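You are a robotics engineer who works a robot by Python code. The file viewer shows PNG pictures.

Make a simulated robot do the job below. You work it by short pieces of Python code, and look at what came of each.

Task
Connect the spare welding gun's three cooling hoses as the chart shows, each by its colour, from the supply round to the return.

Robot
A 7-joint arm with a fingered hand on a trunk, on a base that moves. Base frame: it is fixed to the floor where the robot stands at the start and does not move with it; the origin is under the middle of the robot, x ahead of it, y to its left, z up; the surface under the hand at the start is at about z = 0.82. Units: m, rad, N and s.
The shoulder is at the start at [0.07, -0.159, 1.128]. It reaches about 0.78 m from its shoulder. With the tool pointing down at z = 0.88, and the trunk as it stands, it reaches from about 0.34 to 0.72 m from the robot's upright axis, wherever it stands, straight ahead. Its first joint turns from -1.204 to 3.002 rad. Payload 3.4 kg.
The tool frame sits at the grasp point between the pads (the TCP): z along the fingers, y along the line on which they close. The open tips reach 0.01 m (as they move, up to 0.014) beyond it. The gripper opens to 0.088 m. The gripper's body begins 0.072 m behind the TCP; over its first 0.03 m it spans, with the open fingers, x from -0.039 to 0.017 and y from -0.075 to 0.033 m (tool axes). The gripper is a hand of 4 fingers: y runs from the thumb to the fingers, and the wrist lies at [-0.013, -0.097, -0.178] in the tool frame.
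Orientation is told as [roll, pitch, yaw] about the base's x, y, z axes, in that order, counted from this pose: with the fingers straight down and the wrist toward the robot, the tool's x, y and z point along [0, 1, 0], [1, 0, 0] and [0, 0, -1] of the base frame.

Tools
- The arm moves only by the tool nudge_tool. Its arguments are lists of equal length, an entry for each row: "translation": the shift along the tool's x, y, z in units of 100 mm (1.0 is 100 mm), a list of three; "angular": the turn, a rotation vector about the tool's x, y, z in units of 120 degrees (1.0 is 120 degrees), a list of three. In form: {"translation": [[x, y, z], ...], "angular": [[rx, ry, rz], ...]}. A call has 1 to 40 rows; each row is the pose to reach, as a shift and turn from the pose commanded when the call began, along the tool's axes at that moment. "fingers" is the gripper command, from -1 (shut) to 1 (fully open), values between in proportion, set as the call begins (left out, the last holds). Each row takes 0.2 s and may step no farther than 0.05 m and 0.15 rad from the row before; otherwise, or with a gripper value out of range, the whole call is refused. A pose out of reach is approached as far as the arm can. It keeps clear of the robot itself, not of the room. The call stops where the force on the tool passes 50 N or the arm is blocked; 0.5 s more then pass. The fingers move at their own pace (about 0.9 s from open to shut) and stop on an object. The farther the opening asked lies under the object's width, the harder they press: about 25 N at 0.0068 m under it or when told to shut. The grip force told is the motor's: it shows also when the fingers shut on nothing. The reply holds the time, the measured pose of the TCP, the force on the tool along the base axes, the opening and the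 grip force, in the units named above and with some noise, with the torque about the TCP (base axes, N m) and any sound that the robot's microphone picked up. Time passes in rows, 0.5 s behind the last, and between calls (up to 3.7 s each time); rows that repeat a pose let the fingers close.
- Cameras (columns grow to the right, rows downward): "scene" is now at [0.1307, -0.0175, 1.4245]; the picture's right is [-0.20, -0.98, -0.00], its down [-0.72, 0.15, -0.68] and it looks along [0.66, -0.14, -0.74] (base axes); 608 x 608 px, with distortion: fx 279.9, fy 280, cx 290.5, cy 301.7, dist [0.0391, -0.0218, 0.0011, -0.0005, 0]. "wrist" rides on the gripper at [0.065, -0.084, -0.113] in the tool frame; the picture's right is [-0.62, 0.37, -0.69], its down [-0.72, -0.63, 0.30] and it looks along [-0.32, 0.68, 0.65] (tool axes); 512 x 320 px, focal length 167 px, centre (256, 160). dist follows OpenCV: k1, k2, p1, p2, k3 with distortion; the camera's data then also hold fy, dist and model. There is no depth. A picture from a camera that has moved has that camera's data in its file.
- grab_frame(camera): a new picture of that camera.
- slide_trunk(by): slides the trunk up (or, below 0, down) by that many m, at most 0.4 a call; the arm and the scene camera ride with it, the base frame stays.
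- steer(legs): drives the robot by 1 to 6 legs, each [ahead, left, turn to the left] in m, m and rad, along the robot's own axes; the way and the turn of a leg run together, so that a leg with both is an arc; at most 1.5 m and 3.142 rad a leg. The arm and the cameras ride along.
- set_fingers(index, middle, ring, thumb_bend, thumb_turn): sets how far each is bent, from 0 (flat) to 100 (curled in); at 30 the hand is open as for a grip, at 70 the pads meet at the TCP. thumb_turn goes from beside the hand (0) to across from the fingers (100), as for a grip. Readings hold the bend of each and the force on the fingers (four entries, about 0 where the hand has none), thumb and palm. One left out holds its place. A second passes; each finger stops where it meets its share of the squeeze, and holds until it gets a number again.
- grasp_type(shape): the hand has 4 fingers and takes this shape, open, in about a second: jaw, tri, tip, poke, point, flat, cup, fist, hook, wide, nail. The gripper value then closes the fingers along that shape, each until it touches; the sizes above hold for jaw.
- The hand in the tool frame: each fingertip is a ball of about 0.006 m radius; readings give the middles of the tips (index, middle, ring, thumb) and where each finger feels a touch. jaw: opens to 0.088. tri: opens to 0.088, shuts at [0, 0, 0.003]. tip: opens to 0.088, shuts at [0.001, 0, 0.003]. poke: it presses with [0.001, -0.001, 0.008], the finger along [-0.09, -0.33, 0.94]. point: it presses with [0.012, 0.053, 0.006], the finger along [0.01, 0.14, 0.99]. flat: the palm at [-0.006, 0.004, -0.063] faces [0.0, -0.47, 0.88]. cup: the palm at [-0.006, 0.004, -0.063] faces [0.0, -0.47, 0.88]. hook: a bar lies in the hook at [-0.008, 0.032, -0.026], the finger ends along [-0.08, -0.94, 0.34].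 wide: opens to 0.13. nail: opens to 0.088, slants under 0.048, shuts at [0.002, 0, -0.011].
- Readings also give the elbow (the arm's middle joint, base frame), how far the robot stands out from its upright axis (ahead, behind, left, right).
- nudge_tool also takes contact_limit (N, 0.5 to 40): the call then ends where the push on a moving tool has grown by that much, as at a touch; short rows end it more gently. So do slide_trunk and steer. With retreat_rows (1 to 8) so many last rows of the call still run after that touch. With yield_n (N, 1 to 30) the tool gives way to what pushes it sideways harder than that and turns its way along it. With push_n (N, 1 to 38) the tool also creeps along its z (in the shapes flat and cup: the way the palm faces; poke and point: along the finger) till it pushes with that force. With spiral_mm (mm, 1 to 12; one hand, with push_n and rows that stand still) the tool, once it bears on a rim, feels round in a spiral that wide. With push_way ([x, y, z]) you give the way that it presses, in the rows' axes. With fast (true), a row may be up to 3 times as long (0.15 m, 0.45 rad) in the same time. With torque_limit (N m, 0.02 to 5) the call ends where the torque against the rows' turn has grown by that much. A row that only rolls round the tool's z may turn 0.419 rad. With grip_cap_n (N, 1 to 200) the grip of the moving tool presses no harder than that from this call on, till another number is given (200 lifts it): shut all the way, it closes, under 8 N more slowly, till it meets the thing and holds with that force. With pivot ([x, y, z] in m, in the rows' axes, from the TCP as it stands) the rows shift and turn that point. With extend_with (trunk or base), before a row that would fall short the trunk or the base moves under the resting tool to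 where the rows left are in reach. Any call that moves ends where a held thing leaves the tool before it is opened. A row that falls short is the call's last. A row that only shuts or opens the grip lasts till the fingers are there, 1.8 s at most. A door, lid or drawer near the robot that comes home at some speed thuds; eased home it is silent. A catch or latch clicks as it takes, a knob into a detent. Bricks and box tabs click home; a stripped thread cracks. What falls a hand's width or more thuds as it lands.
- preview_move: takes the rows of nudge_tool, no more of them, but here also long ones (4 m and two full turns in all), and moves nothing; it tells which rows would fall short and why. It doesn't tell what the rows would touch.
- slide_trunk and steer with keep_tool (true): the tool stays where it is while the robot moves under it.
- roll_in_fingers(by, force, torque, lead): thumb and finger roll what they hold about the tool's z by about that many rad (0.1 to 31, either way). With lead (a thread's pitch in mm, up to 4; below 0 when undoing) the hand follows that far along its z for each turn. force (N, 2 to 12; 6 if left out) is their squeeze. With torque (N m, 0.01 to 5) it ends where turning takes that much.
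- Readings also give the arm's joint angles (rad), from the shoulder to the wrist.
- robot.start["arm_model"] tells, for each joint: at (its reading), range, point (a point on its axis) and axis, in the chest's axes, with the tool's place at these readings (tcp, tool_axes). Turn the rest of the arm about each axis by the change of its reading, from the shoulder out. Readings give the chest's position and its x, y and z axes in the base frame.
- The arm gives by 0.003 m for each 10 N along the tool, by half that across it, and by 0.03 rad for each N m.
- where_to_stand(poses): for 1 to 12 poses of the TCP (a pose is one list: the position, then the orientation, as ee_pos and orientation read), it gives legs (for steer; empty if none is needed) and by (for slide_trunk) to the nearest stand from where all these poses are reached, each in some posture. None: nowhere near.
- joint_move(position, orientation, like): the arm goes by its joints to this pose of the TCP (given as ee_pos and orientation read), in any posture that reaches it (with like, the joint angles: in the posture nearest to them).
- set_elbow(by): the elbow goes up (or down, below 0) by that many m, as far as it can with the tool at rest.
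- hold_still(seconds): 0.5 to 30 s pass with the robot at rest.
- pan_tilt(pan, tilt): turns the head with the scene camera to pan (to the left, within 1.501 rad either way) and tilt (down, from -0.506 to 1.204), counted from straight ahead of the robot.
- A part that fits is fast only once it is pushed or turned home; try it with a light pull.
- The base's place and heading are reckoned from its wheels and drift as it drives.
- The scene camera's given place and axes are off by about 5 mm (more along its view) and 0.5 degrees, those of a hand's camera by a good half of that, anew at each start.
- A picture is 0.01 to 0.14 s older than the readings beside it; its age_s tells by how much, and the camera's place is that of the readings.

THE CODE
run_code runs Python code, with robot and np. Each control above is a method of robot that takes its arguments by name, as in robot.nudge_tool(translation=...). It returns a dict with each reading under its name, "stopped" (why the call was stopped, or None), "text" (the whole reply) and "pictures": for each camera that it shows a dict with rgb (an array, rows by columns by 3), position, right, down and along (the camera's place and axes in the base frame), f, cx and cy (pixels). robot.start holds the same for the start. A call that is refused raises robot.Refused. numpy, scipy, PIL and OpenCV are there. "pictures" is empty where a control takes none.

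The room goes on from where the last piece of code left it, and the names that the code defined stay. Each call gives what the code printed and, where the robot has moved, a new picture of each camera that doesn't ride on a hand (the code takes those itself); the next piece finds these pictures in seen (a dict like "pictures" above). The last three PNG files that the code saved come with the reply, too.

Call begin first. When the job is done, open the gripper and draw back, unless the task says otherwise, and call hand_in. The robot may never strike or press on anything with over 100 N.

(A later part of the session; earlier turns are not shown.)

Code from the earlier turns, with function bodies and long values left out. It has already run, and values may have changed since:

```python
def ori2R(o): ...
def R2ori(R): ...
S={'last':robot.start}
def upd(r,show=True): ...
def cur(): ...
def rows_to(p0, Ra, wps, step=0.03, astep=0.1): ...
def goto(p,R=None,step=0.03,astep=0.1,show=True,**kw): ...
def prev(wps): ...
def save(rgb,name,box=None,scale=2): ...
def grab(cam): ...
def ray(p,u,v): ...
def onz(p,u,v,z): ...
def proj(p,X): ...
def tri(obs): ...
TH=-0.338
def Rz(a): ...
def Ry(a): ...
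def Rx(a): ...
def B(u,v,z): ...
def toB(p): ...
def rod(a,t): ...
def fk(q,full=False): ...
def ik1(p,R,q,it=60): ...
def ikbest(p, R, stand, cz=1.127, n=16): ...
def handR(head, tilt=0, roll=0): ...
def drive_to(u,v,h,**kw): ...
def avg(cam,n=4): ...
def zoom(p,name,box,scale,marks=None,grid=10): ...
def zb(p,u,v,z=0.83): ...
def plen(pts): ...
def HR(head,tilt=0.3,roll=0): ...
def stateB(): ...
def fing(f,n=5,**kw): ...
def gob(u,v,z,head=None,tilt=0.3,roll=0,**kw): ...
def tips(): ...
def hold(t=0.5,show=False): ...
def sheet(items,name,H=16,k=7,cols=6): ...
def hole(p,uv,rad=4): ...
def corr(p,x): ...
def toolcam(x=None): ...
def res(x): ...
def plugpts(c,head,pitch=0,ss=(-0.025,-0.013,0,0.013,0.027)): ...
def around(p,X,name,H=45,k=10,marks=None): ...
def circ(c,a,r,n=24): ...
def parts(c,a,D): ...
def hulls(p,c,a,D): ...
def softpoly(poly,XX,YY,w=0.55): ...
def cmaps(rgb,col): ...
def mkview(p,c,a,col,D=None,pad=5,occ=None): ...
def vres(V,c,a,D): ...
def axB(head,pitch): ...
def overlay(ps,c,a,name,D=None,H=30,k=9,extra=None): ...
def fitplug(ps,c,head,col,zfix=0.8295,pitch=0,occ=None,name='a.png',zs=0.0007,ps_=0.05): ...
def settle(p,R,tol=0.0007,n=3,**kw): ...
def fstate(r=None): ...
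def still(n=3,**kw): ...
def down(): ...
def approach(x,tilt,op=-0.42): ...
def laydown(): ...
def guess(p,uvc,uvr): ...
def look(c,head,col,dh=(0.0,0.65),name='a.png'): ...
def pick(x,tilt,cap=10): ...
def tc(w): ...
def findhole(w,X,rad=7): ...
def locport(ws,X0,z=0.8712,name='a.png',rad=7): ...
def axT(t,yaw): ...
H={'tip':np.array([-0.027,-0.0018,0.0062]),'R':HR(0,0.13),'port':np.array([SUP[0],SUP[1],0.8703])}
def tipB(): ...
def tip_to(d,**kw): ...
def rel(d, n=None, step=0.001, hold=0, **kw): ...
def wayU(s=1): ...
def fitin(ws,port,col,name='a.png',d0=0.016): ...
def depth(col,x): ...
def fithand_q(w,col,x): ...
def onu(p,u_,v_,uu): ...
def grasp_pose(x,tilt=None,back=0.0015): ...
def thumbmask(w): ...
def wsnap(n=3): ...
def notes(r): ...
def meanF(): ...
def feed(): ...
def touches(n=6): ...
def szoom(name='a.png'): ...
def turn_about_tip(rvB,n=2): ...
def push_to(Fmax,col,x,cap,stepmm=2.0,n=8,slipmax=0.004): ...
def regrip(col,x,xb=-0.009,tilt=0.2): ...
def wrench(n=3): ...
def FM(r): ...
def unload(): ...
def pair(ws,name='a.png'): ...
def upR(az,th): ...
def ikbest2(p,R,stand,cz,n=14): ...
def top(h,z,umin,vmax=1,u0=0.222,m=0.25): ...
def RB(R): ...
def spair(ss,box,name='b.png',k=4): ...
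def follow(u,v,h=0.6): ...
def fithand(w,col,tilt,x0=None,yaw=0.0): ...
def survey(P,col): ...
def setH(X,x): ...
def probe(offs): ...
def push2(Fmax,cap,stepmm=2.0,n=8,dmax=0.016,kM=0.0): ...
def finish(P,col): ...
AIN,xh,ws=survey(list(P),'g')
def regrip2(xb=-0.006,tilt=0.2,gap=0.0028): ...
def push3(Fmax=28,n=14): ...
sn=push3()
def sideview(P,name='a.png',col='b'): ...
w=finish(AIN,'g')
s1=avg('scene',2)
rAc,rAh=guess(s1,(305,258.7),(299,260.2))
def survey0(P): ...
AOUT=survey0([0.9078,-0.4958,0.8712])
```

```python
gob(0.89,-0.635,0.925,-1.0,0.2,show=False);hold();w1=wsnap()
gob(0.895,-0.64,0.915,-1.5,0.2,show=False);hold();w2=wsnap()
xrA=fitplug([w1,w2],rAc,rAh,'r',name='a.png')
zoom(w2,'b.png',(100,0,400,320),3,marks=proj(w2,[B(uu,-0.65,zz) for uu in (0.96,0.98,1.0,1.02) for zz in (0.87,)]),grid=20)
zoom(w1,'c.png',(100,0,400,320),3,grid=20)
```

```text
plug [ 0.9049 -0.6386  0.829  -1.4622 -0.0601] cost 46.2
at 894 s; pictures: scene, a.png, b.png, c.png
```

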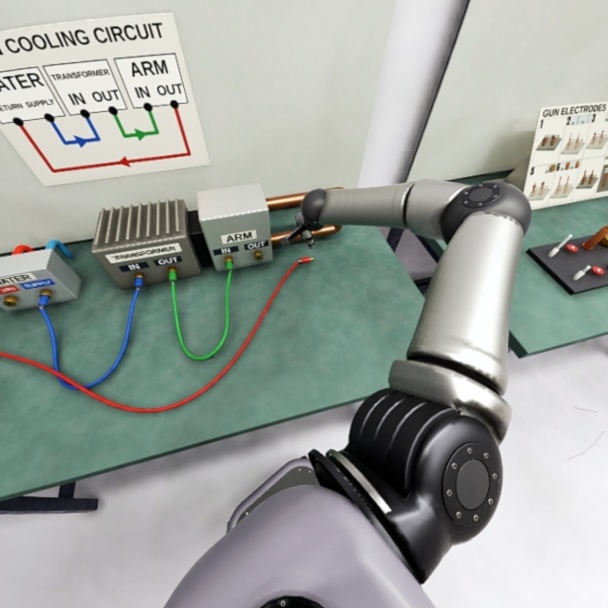

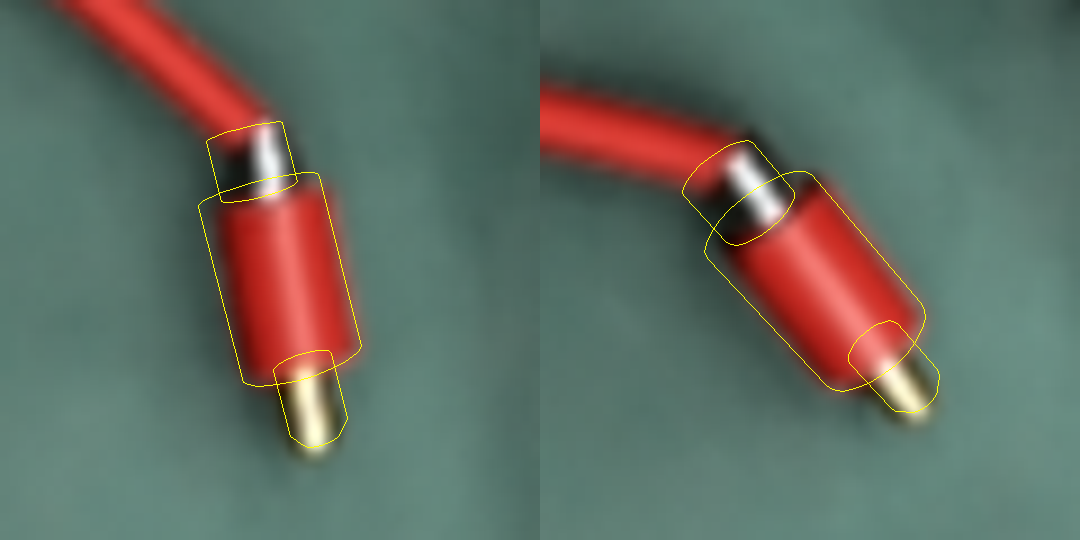

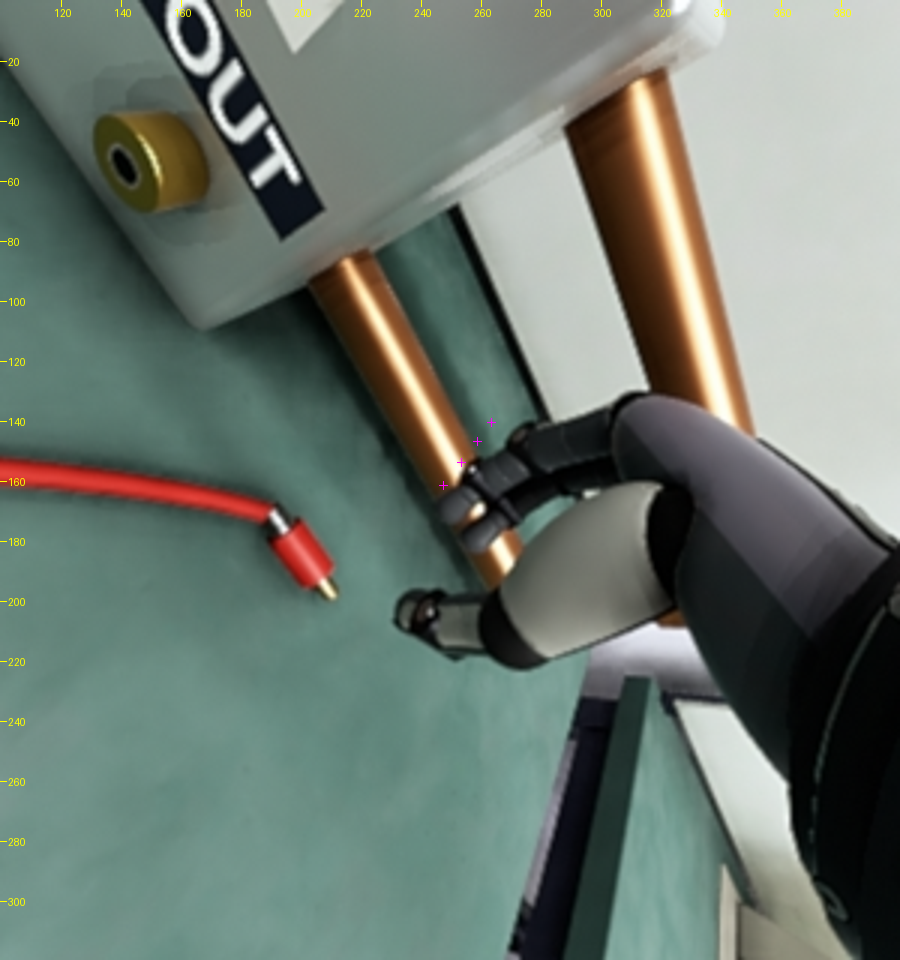

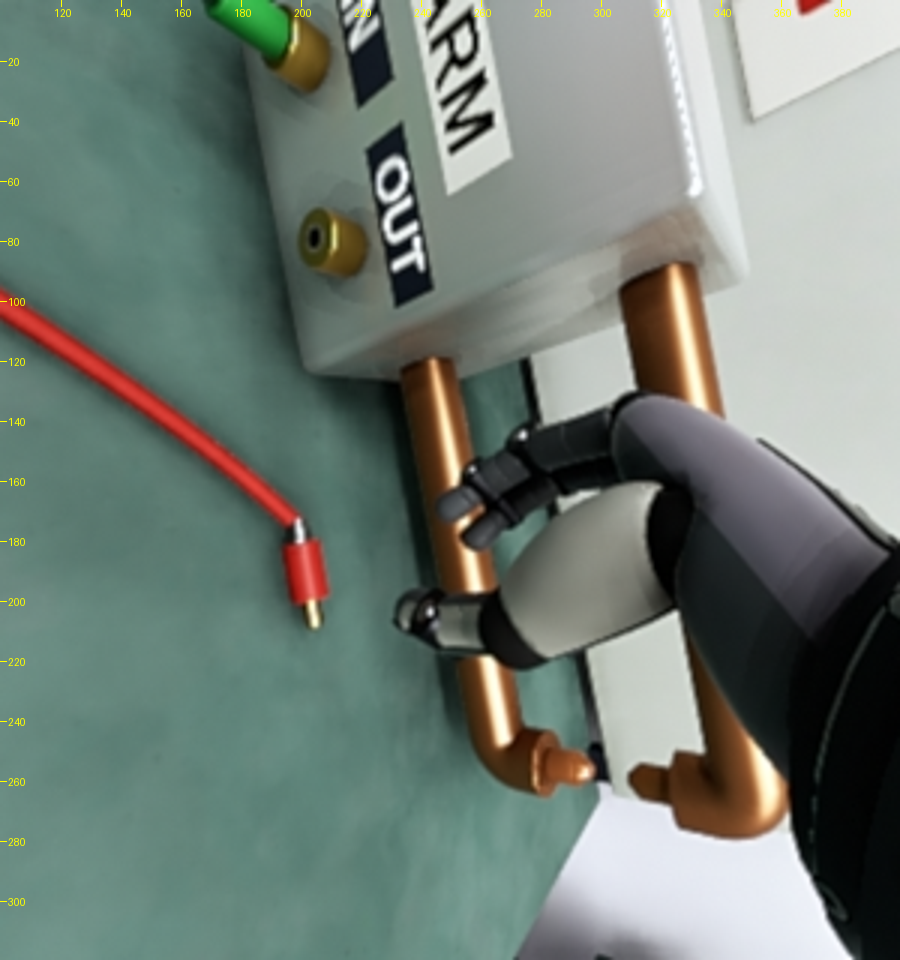

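```python
X,e=tri([(w1,242,122),(w2,213,90)]);print('lower arm root',toB(X),e)
assert toB(X)[0]>0.975
TILT=0.15
xrA[0]+=0.0007
G=pick(xrA,TILT)
ss=[]
for q in [(0.875,-0.60,0.91,-0.9),(0.85,-0.54,0.91,-0.3)]:
    r=gob(*q,TILT,step=0.006,astep=0.04);fstate();ss.append(grab('scene'))
    if r['stopped']:break
spair(ss,(0,220,350,470),k=2)
```

```text
lower arm root [ 0.9815 -0.5496  0.86  ] [[-0.1, -0.0], [0.1, -0.0]]
settled err [-0.0004  0.0003 -0.0007] 0.003
[ 0.0015 -0.0007  0.0069]
t 899.5 stop stopped in row 11: the force on the tool changed by as much as was asked; the commanded pose now lies on the row's line, as far along as the tool got pos [0.6406, -0.9, 0.8323] ori [-0.146, -0.004, -0.227] F [0.4, -0.2, 0.8] T [-0.02, 0.0, 0.02] w 0.0248 gf 0.1
   > stopped in row 11: the force on the tool changed by as much as was asked; the commanded pose now lies on the row's line, as far along as the tool got
[-0.0021  0.0001  0.0013] [0.828  0.8291 0.8822 0.8288]
t 900.6 stop None pos [0.6409, -0.8998, 0.8323] ori [-0.151, 0.004, -0.228] F [-0.3, 0.2, 2.4] T [0.02, -0.09, 0.02] w 0.0249 gf 0.0
t 902.9 stop None pos [0.6411, -0.8997, 0.8324] ori [-0.151, 0.006, -0.228] F [1.3, 0.3, 2.4] T [0.03, -0.03, 0.01] w 0.0115 gf 10.1
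   tips [[0.0071, 0.0114, 0.003], [-0.0078, 0.0108, 0.0039], [-0.0212, -0.0054, -0.0533], [-0.0002, -0.0132, 0.0019]] ff [6.8, 4.9, 0.1, 0.0, 9.2, 0.0]
in hand {'c': array([-0.002 ,  0.0022,  0.0047]), 'a': array([-0.9886, -0.0014,  0.1504]), 'tilt': 0.15}
t 905.9 stop None pos [0.6423, -0.899, 0.8775] ori [-0.147, -0.004, -0.228] F [0.1, 0.3, -1.0] T [-0.01, 0.0, -0.01] w 0.0111 gf 9.7
   tips [[0.0071, 0.0114, 0.003], [-0.0079, 0.0098, 0.0047], [-0.0212, -0.0041, -0.0548], [-0.0002, -0.0132, 0.0019]] ff [4.3, 4.9, 0.0, 0.1, 9.3, 0.0]
t 909.3 stop None pos [0.6266, -0.8567, 0.9107] ori [-0.147, 0.003, 0.324] F [-0.2, -0.6, 0.3] T [0.01, -0.01, -0.02] w 0.0125 gf 10.4
   B [ 0.8752 -0.6004  0.9107]
   tips [[0.0061, 0.0116, 0.0036], [-0.0068, 0.0103, 0.0026], [-0.0212, -0.0041, -0.0548], [-0.0003, -0.0131, 0.0021]] ff [4.3, 5.3, 0.0, 0.1, 9.6, 0.0]
t 913.0 stop None pos [0.6217, -0.7902, 0.9094] ori [-0.146, 0.0, 0.94] F [-0.1, -0.2, 0.4] T [0.01, 0.01, 0.01] w 0.0109 gf 10.2
   B [ 0.8486 -0.5393  0.9094]
   tips [[0.0065, 0.011, 0.0032], [-0.0075, 0.0101, 0.004], [-0.0212, -0.0041, -0.0548], [-0.0001, -0.0148, 0.0033]] ff [4.2, 5.8, 0.0, 0.0, 9.8, 0.0]
at 913 s; pictures: scene, b.png
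```

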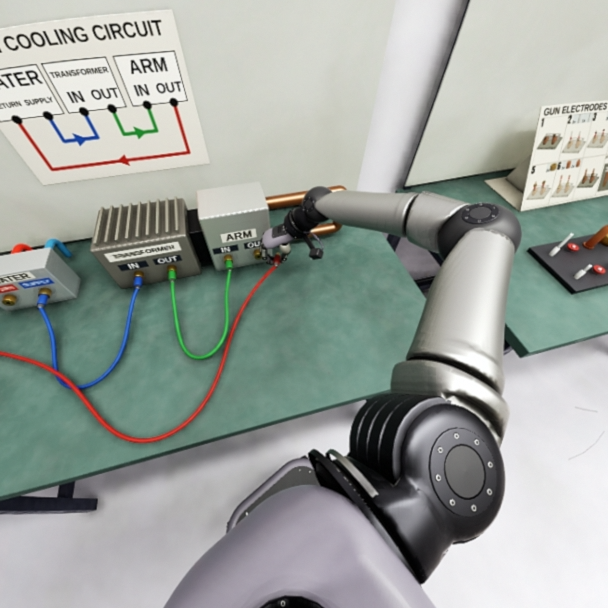

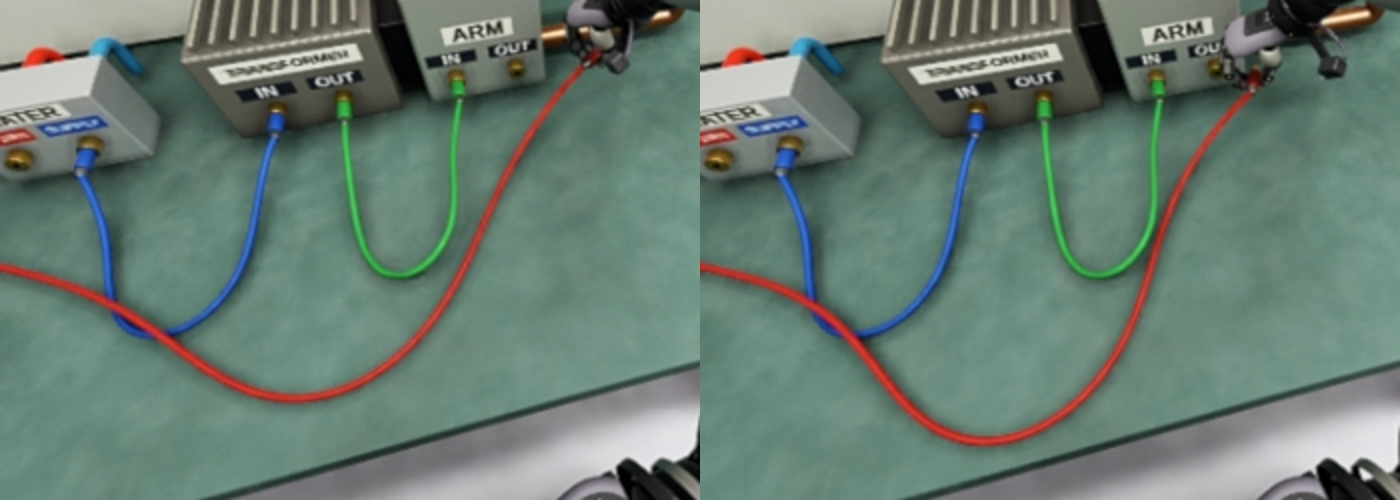

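```python
r=gob(0.862,-0.503,0.885,0,TILT,step=0.005,astep=0.04);hold()
def inhand(col,G):
    o=touches(10);yaw=float(np.clip((o[1,1]-o[0,1])/(o[0,0]-o[1,0]),-0.08,0.08))*0.7
    yc=((o[0,1]+o[1,1])/2+o[2,1])/2
    w=wsnap(3);x=fithand(w,col,TILT,None,yaw)
    overlay([tc(w)],x[:3],axT(*x[3:]),'b.png',H=32,k=10)
    # slide along the camera's line of sight until y agrees with the finger contacts
    los=x[:3]-toolcam()['position'];los/=los[1];x[:3]+=los*np.clip((yc-x[1]),-0.0015,0.0015)
    print('yc',round(yc,4),'grasp z',G['c'][2].round(4),'final',x);return x
xh=inhand('r',G)
s1=seen['scene']
```

```text
t 915.6 stop None pos [0.6472, -0.7606, 0.8856] ori [-0.156, -0.002, 1.227] F [-0.2, 0.8, -1.0] T [-0.01, 0.0, 0.02] w 0.0113 gf 10.0
   B [ 0.8628 -0.503   0.8856]
touch [[0.008, 0.0079, 0.0029], [-0.0063, 0.007, 0.0036], [-0.0002, -0.0092, 0.0019]] yaw -0.065 pitch 0.052
hand fit [-0.0008 -0.0005  0.003   0.2163 -0.0501] tip [-0.0252 -0.0017  0.0084] cost 15.8
yc -0.0009 grasp z 0.0047 final [-0.0005 -0.0009  0.0025  0.2163 -0.0501]
at 921 s; pictures: scene, b.png
```

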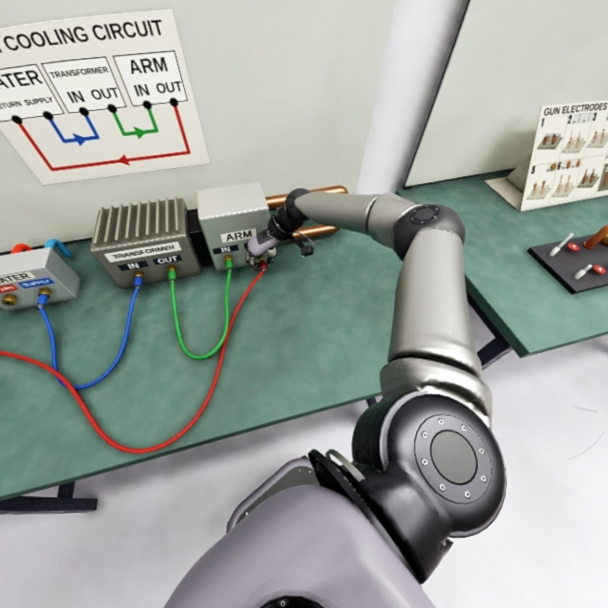

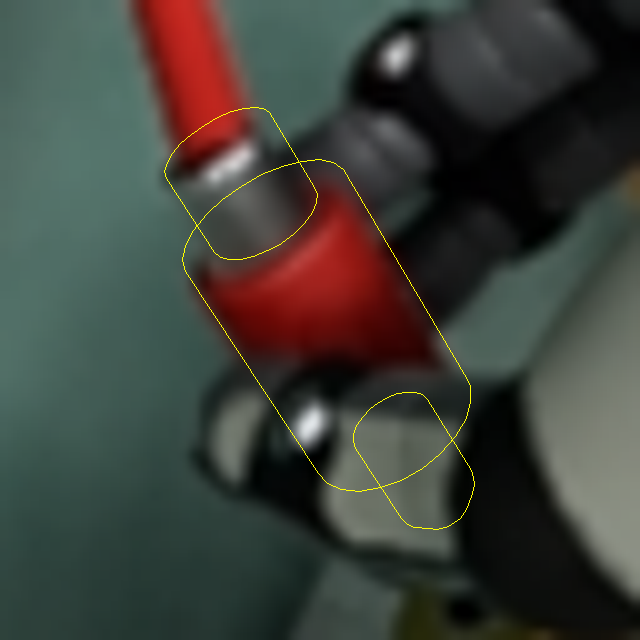

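```python
xh=np.array([-0.0018,-0.0009,0.0036,0.18,-0.045])
setH(AOUT,xh);print(H['tip'])
def probe(offs):
    for (dv,dz) in offs:
        e=tipB()
        if e[0]>-0.003: rel([-0.005-e[0],0,0],n=2);e=tipB()
        if np.hypot(dv-e[1],dz-e[2])>0.001: rel([0,(dv-e[1])*0.8,(dz-e[2])*0.8],n=2,hold=1)
        rel([0.0125-tipB()[0],0,0],step=0.001,contact_limit=3.5)
        F=meanF();d=tipB()[0];print('   mean F',F.round(1),'depth',round(d*1000,1))
        if d>0.0012 or np.hypot(F[1],F[2]+0.3)>0.8:
            l=F[1:]+[0,0.3];n=np.linalg.norm(l)
            if n>0.6: l=l/n*0.001;rel([-0.001,l[0],l[1]],n=2)
            rel([0.010,0,0],step=0.001,contact_limit=6)
            F=meanF();d=tipB()[0];print('   2nd mean F',F.round(1),'depth',round(d*1000,1))
        if d>0.006: return True
    return False
tip_to([-0.016,0,0],step=0.005);tip_to([-0.006,0,0],step=0.004)
ok=probe([(0,0.0005)]);print(ok)
```

```text
[-0.0264 -0.002   0.0081]
  tip [-15.2  -1.4  -1.5] F [ 0.1 -0.7 -0.6] ff [4.2, 4.9, 0.0, 0.0, 9.1, 0.0] stop False
  tip [-6.4  0.5  0.9] F [-0.5 -0.9  0. ] ff [4.2, 5.0, 0.1, 0.0, 9.0, 0.0] stop False
   > stopped in row 14: the force on the tool changed by as much as was asked; the commanded pose now lies on the row's line, as far along as the tool got
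  tip [ 3.  -0.1  0.3] F [-2.7  0.7 -1.3] ff [4.0, 5.3, 0.1, 0.0, 8.9, 0.1] w 0.0118
   mean F [-2.7  0.9 -0.3] depth 3.3
  tip [ 3.2  1.  -0.4] F [-2.4 -0.8 -0.9] ff [4.0, 4.9, 0.0, 0.0, 9.1, 0.0] w 0.0118
   > stopped in row 7: the force on the tool changed by as much as was asked; the commanded pose now lies on the row's line, as far along as the tool got
  tip [ 2.   0.6 -0.9] F [-3.5 -0.3  0. ] ff [4.1, 5.7, 0.1, 0.0, 9.6, 0.0] w 0.0113
   2nd mean F [-3.9  0.2 -0.4] depth 1.9
False
at 930 s; pictures: scene
```

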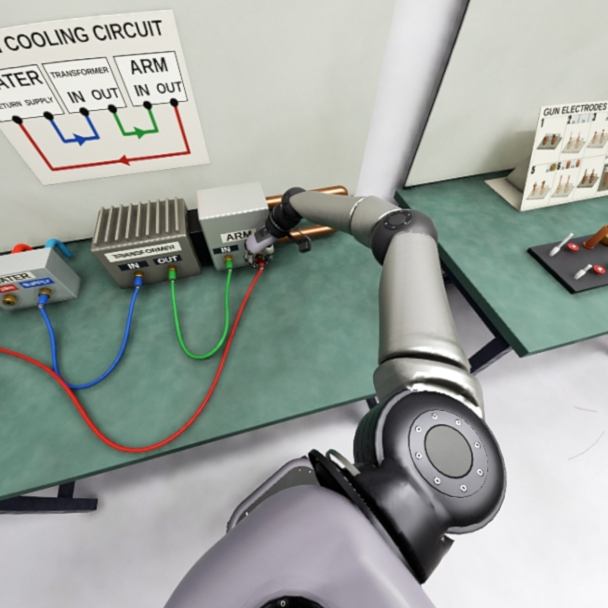

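```python
for d in ([0,0.0025,0],[0,-0.0015,0.003],[0,-0.003,-0.001]):
    rel(d,n=3,hold=2);print('    ',meanF().round(1))
s2=szoom('a.png');w=wsnap(2);pair([w],'b.png')
```

```text
tip [ 3.7  1.8 -1. ] F [-3.5 -0.9 -0.1] ff [4.2, 4.5, 0.0, 0.1, 10.4, 0.0] w 0.011
     [-3.6 -1.3 -0.2]
  tip [3.8 2.1 1. ] F [-1.3 -0.2 -1.2] ff [4.2, 4.6, 0.0, 0.0, 9.3, 0.1] w 0.0116
     [-0.4 -0.1 -1.3]
  tip [ 3.6 -0.9  1.3] F [-1.8  1.1 -2.3] ff [4.0, 5.9, 0.1, 0.0, 8.3, 0.0] w 0.0118
     [-2.4  1.8 -1.3]
at 935 s; pictures: scene, a.png, b.png
```

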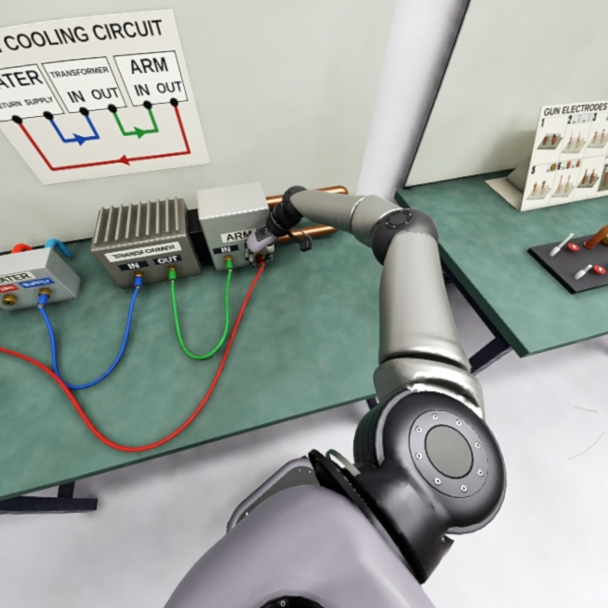

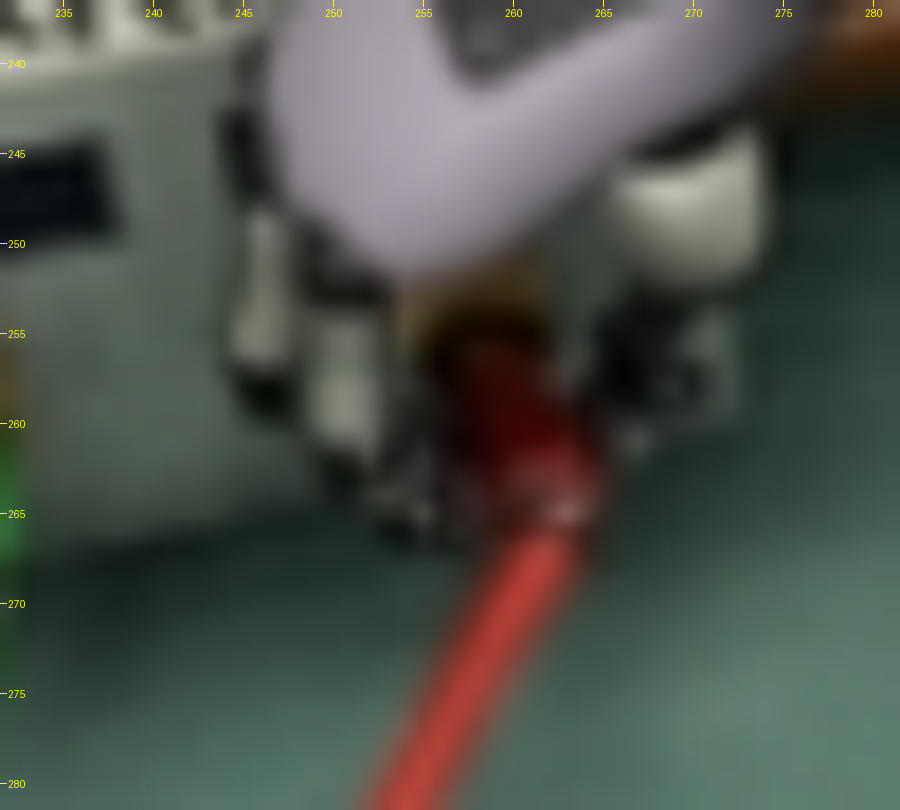

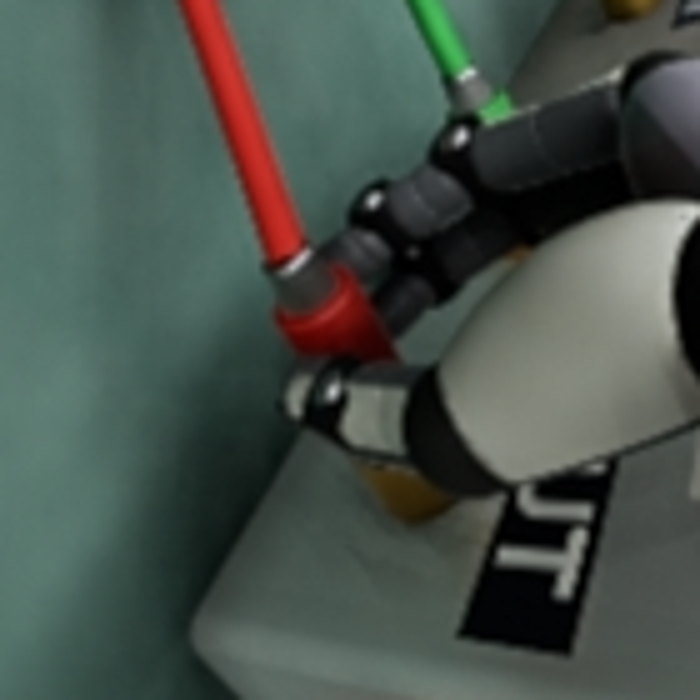

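```python
rel([0,0.0022,-0.0006],n=2,hold=1)
r=rel([0.012,0,0],step=0.001,contact_limit=7);F=meanF();print(F.round(1));FM(S['last'])
sn=False
if tipB()[0]>0.0055:
    sn=push2(12,19,dmax=0.0125)
    print(sn);fstate()
w=wsnap(2);pair([w])
```

```text
tip [3.4 0.5 1.2] F [-1.6  0.9 -1.1] ff [4.0, 5.4, 0.0, 0.0, 8.7, 0.0] w 0.0118
   > stopped in row 11: the force on the tool changed by as much as was asked; the commanded pose now lies on the row's line, as far along as the tool got
  tip [10.9  2.9  0.9] F [-4.3  0.1 -0.5] ff [4.0, 5.5, 0.1, 0.1, 9.2, 0.1] w 0.0118
[-4.   0.5 -0.9]
     M [ 0.01 -0.02 -0.04]
     M [ 0.01 -0.02 -0.04]
  tip [11.2  1.4  0.4] F [-7.3  0.6 -1. ] ff [8.3, 9.8, 0.1, 0.0, 17.9, 0.0] w 0.0102
     M [-0.01 -0.01  0.03]
  tip [10.1  0.9  1.2] F [-9.4 -0.1 -0.8] ff [8.6, 9.2, 0.1, 0.1, 18.3, 0.1] w 0.0102
     M [ 0.01 -0.   -0.  ]
  tip [11.6  1.1 -0.3] F [-11.3   0.6  -0.9] ff [8.5, 9.7, 0.0, 0.0, 17.9, 0.0] w 0.0102
     M [0.03 0.03 0.05]
  tip [13.1  1.9  0.7] F [-12.5  -0.9  -0.3] ff [7.5, 11.0, 0.0, 0.0, 18.8, 0.0] w 0.0098
     M [ 0.04 -0.04  0.05]
False
   tips [[0.0079, 0.011, 0.0034], [-0.0053, 0.01, 0.0037], [-0.0212, -0.0041, -0.0548], [0.002, -0.0129, 0.002]] ff [7.5, 11.0, 0.0, 0.0, 18.8, 0.0]
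at 944 s; pictures: scene, a.png
```

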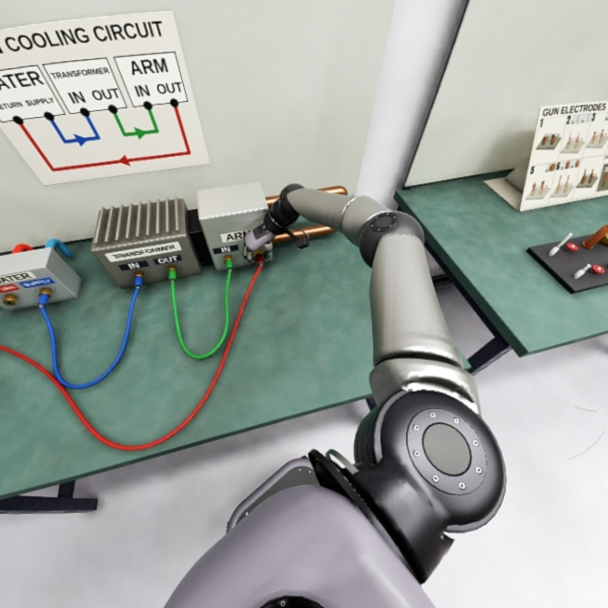

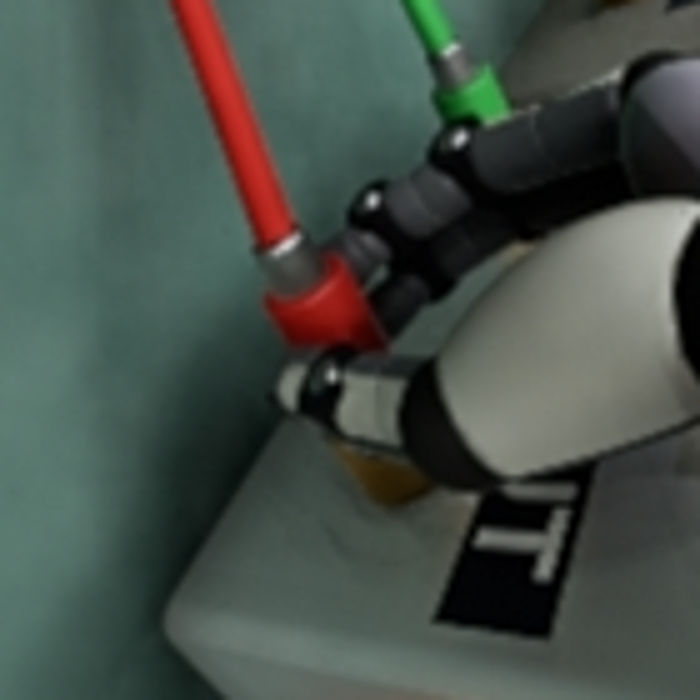

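```python
sn=push2(17,25,stepmm=2,n=3,dmax=0.0155);print(sn)
if not sn:
    unload();r=fing(-0.45,n=3);regrip2()
    sn=push3();print(sn);fstate()
w=wsnap(2);pair([w],'b.png')
```

```text
M [ 0.04 -0.04  0.05]
  tip [13.9  1.3 -0.1] F [-15.6  -0.1  -1.5] ff [11.5, 11.8, 0.0, 0.0, 23.8, 0.1] w 0.009
     M [ 0.01 -0.05  0.02]
   > heard: snap
  tip [17.1  2.1  0.6] F [-13.3   0.    0. ] ff [10.9, 14.7, 0.0, 0.0, 24.5, 0.0] w 0.0091
     M [ 0.01 -0.04  0.11]
True
at 946 s; pictures: scene, b.png
```

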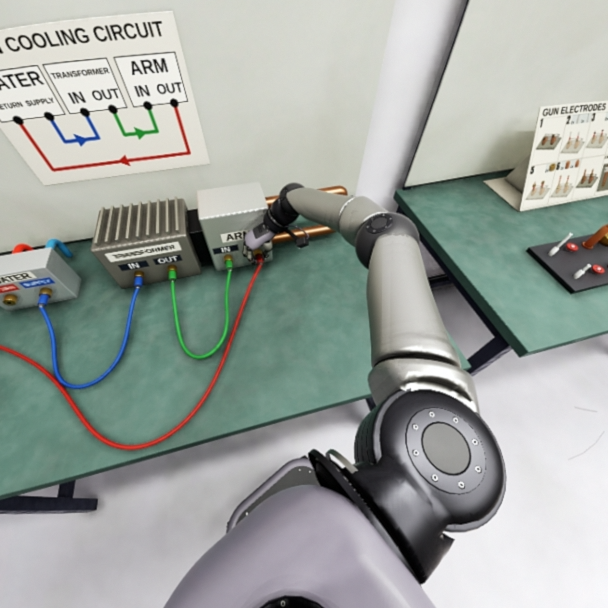

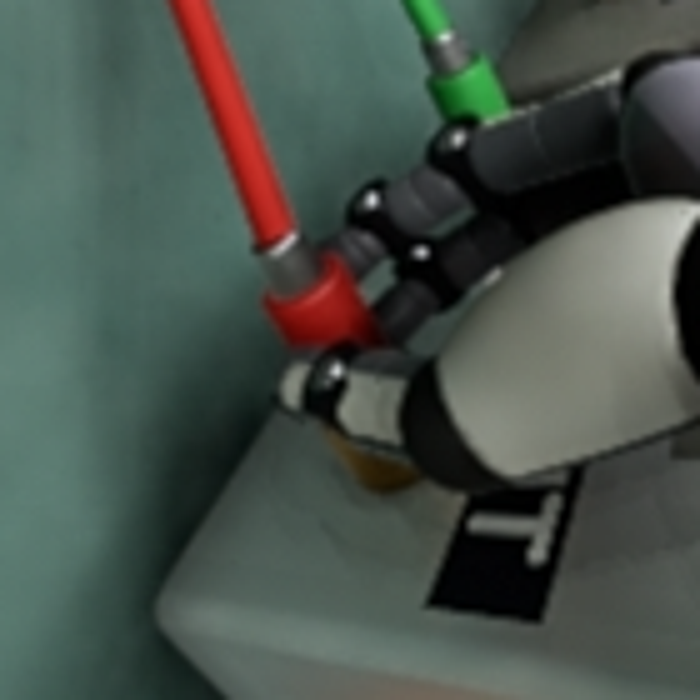

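```python
w=finish(AOUT,'r')
gob(0.78,-0.5,0.98,0.2,0.25,show=False)
gob(0.70,-0.62,1.04,-0.2,0.2,show=False)
r=drive_to(0.225,-0.1,0.4)
r=upd(robot.pan_tilt(pan=-0.35,tilt=0.9),False)
s1=avg('scene',2);zoom(s1,'b.png',(80,190,480,430),3,grid=20)
```

```text
tip [15.5  1.3  1.1] F [-4.4  0.2 -0.6] ff [10.4, 14.1, 0.0, 0.0, 24.6, 0.0] w 0.009
  tip [15.1 -0.   0.3] F [-2.3  0.3 -0.7] ff [9.7, 15.1, 0.0, 0.0, 25.0, 0.0] w 0.0091
  tip [14.2  0.9  1. ] F [ 3.5 -1.1  0.1] ff [6.2, 9.1, 0.0, 0.0, 16.2, 0.0] w 0.0093
  tip [14.3  1.1  0.9] F [ 1.4 -0.5 -0.8] ff [5.3, 8.7, 0.0, 0.0, 15.8, 0.0] w 0.0097
t 951.5 stop None pos [0.6784, -0.7693, 0.8733] ori [-0.174, 0.006, 1.28] F [-0.2, -0.8, -0.1] T [-0.02, 0.0, -0.03] w 0.0257 gf 0.1
  tip [-4.5  0.2 44.5] F [ 0.3 -0.1 -0.1] ff [0.0, 0.0, 0.0, 0.1, 0.0, 0.1] w 0.0257
seated plug [ 0.8973 -0.5029  0.8712 -0.0476  0.0552] barrel centre to mouth mm 11.3
t 962.8 stop None pos [0.5683, -0.4827, 1.0405] ori [-0.201, -0.001, 1.048] F [0.7, -0.3, 0.5] T [0.02, -0.01, -0.03] w 0.0253 gf 0.0
stand [ 0.221 -0.096] 0.402
at 964 s; pictures: scene, a.png, b.png
```

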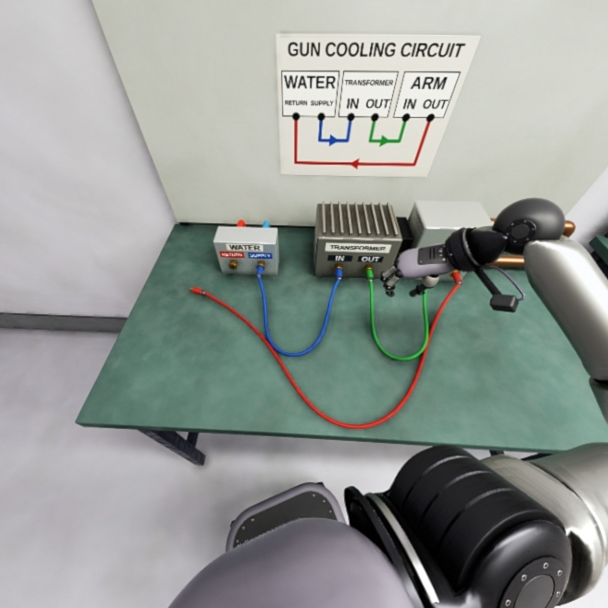

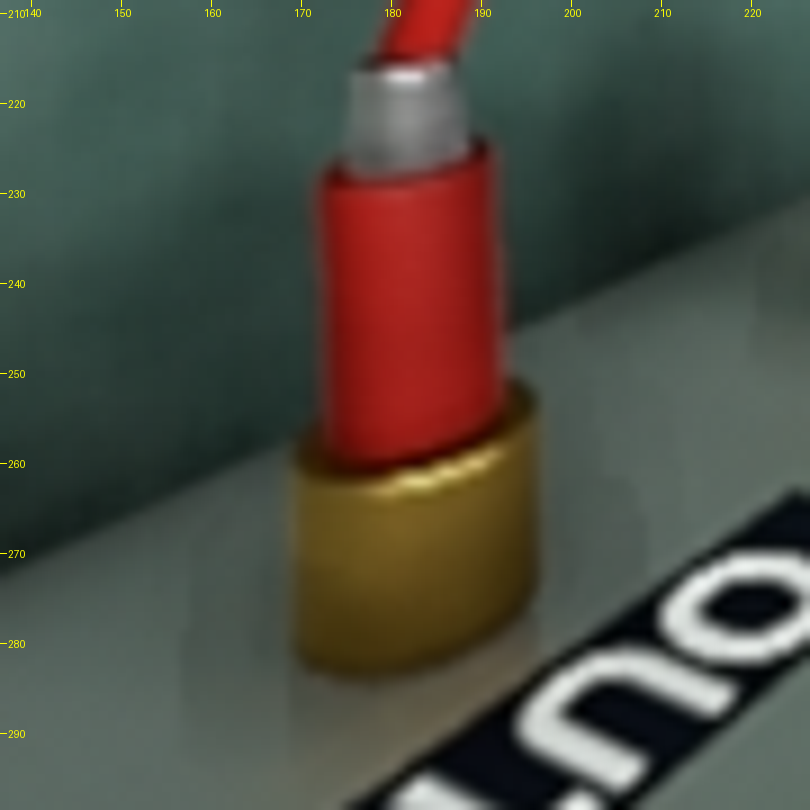

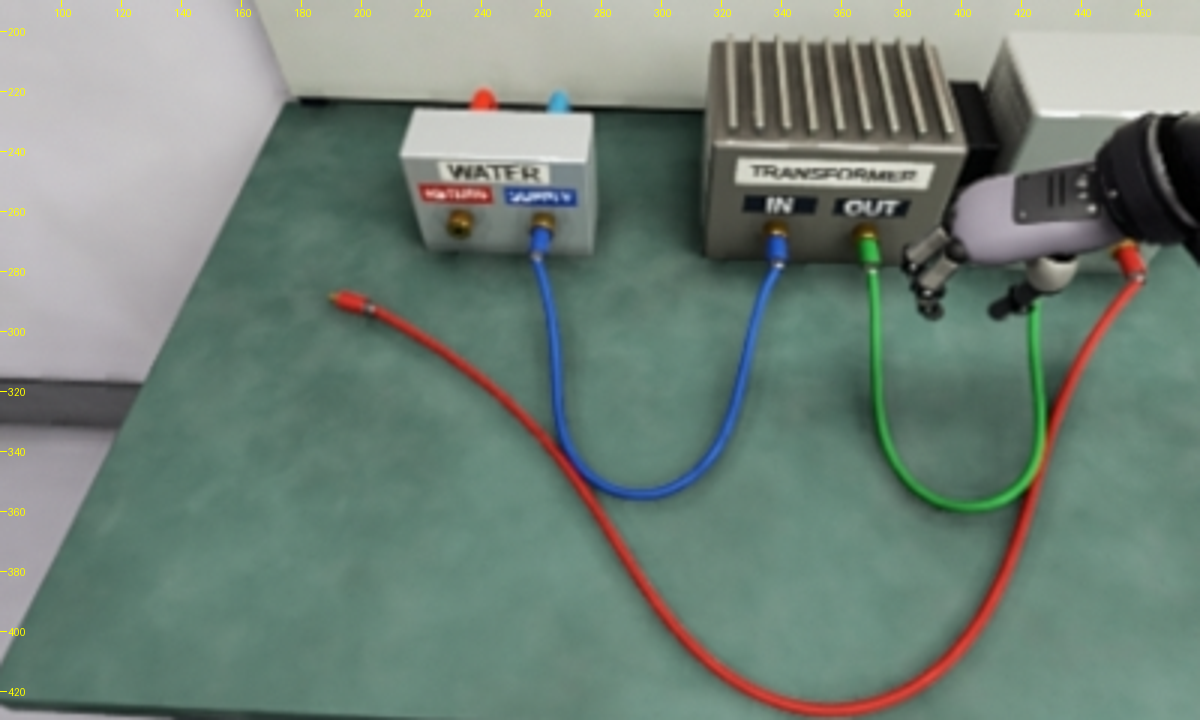

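```python
rBc,rBh=guess(s1,(196.5,289.5),(203,292));print(rBc,rBh)
r=drive_to(0.225,0.2,0.5)
r=upd(robot.pan_tilt(pan=-0.6,tilt=0.9),False)
gob(0.78,0.1,0.98,0,0.15,show=False)
RET=survey0([0.909,0.121,0.8712])
gob(0.80,0.2,0.95,0.6,0.2,show=False)
gob(rBc[0]-0.025,rBc[1]+0.0,0.92,rBh,0.2,show=False);hold();w1=wsnap()
x=fitplug([w1],rBc,rBh,'r',name='b.png');save(w1['rgb'],'c.png')
```

```text
[0.8605 0.2195 0.829 ] 1.185738495290676
t 966.4 stop None pos [0.6997, -0.1653, 1.0406] ori [-0.198, -0.001, 1.141] F [-0.5, -0.2, 0.9] T [0.0, -0.04, -0.02] w 0.0253 gf 0.1
stand [0.229 0.197] 0.496
[0.9147 0.1231 0.8712]
port [0.9147 0.1229 0.8708] [-0.6  0.2  1.4 -0.2 -1.2  0.4 -0.3 -0.2  1.  -0.2 -0.4]
plug [0.8536 0.2194 0.8296 1.2483 0.0263] cost 9.6
at 981 s; pictures: scene, a.png, b.png, c.png
```

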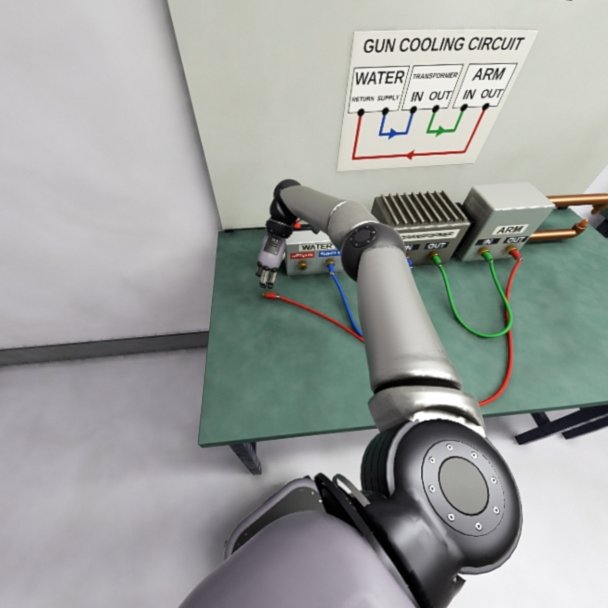

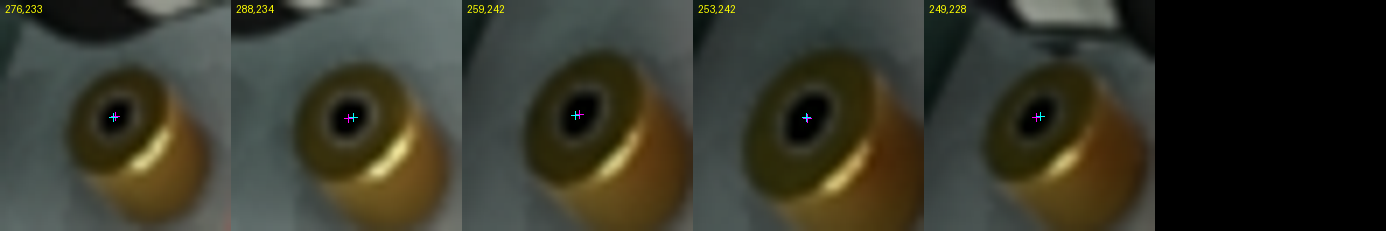

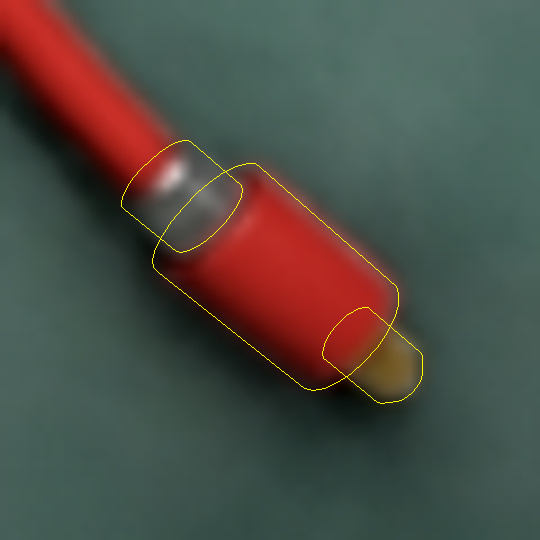

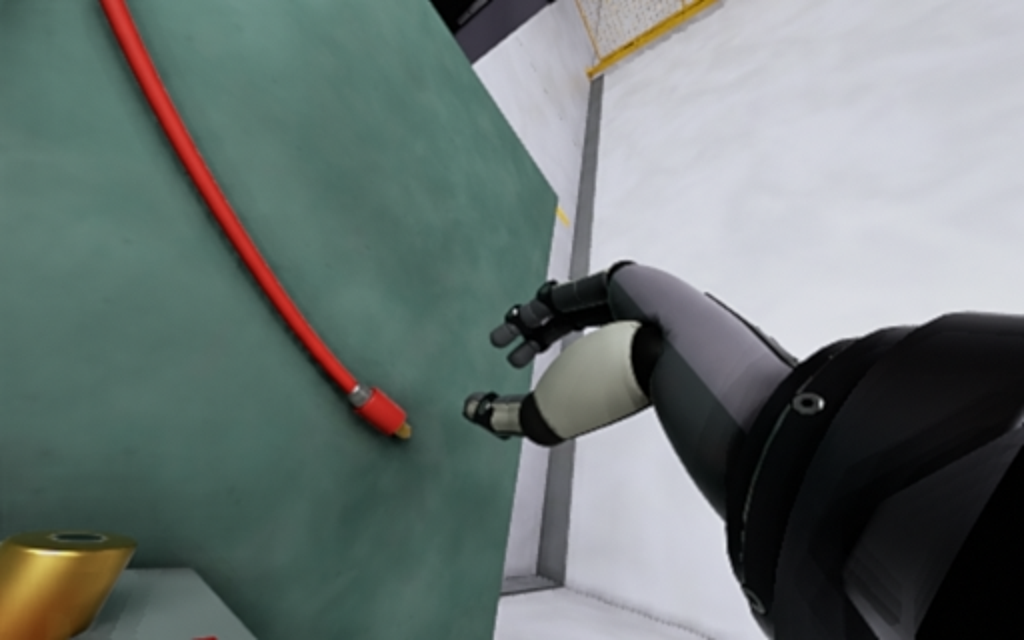

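```python
xq=x.copy();xq[3]=0.85
gob(0.83,0.215,0.915,0.85,0.15,show=False);hold();w2=wsnap()
x=fitplug([w1,w2],x,x[3],'r',name='a.png');xq[:2]=x[:2]
def approach(x,tilt,op=-0.2):
    p,R=grasp_pose(x,tilt)
    goto(p+[0,0,0.045],R,fingers=op,show=False,contact_limit=4);goto(p+[0,0,0.018],R,show=False,contact_limit=4);settle(p+[0,0,0.018],R,n=1)
    goto(p+[0,0,0.006],R,step=0.004,show=False,contact_limit=3);print(toB(cur()[0]-p))
    r=goto(p+[0,0,-0.004],R,step=0.001,contact_limit=2.5);print(toB(cur()[0]-p),tips()[:,2])
    assert (cur()[0]-p)[2]<0.003
    return p,R
G=pick(xq,TILT)
pair([G['w0'],G['w1']],'b.png')
```

```text
plug [0.8543 0.2183 0.8307 1.2503 0.0185] cost 27.4
settled err [ 0.0002 -0.0004  0.0006] 0.005
[0.0006 0.0016 0.0049]
t 992.1 stop stopped in row 10: the force on the tool changed by as much as was asked; the commanded pose now lies on the row's line, as far along as the tool got pos [0.8757, -0.0795, 0.8315] ori [-0.15, -0.002, 2.08] F [0.0, -0.1, 2.5] T [0.02, 0.06, -0.04] w 0.0339 gf 0.2
   > stopped in row 10: the force on the tool changed by as much as was asked; the commanded pose now lies on the row's line, as far along as the tool got
[-0.0008 -0.0011  0.0005] [0.8264 0.8296 0.8816 0.8289]
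t 993.0 stop None pos [0.8759, -0.0798, 0.8305] ori [-0.15, -0.001, 2.08] F [0.3, 0.5, 0.7] T [-0.02, 0.01, 0.02] w 0.0355 gf 0.0
t 995.8 stop None pos [0.8763, -0.0803, 0.8305] ori [-0.15, -0.001, 2.08] F [-0.5, 0.4, 2.6] T [0.0, 0.0, 0.02] w 0.0139 gf 10.2
   tips [[0.0061, 0.0096, 0.0023], [-0.0069, 0.0132, 0.0031], [-0.0214, -0.0065, -0.0531], [0.0009, -0.0137, 0.002]] ff [8.7, 3.3, 0.0, 0.0, 8.4, 0.1]
in hand {'c': array([-0.0028,  0.0016,  0.003 ]), 'a': array([-0.9888,  0.0028,  0.1494]), 'tilt': 0.15}
t 998.6 stop None pos [0.8763, -0.0795, 0.8787] ori [-0.149, -0.001, 2.079] F [-0.1, -0.4, 0.1] T [-0.02, 0.03, 0.0] w 0.0137 gf 7.1
   tips [[0.0061, 0.0096, 0.0023], [-0.0069, 0.0132, 0.0031], [-0.0214, -0.0031, -0.0562], [0.0009, -0.0137, 0.002]] ff [3.7, 2.2, 0.0, 0.0, 5.7, 0.1]
at 999 s; pictures: scene, a.png, b.png
```

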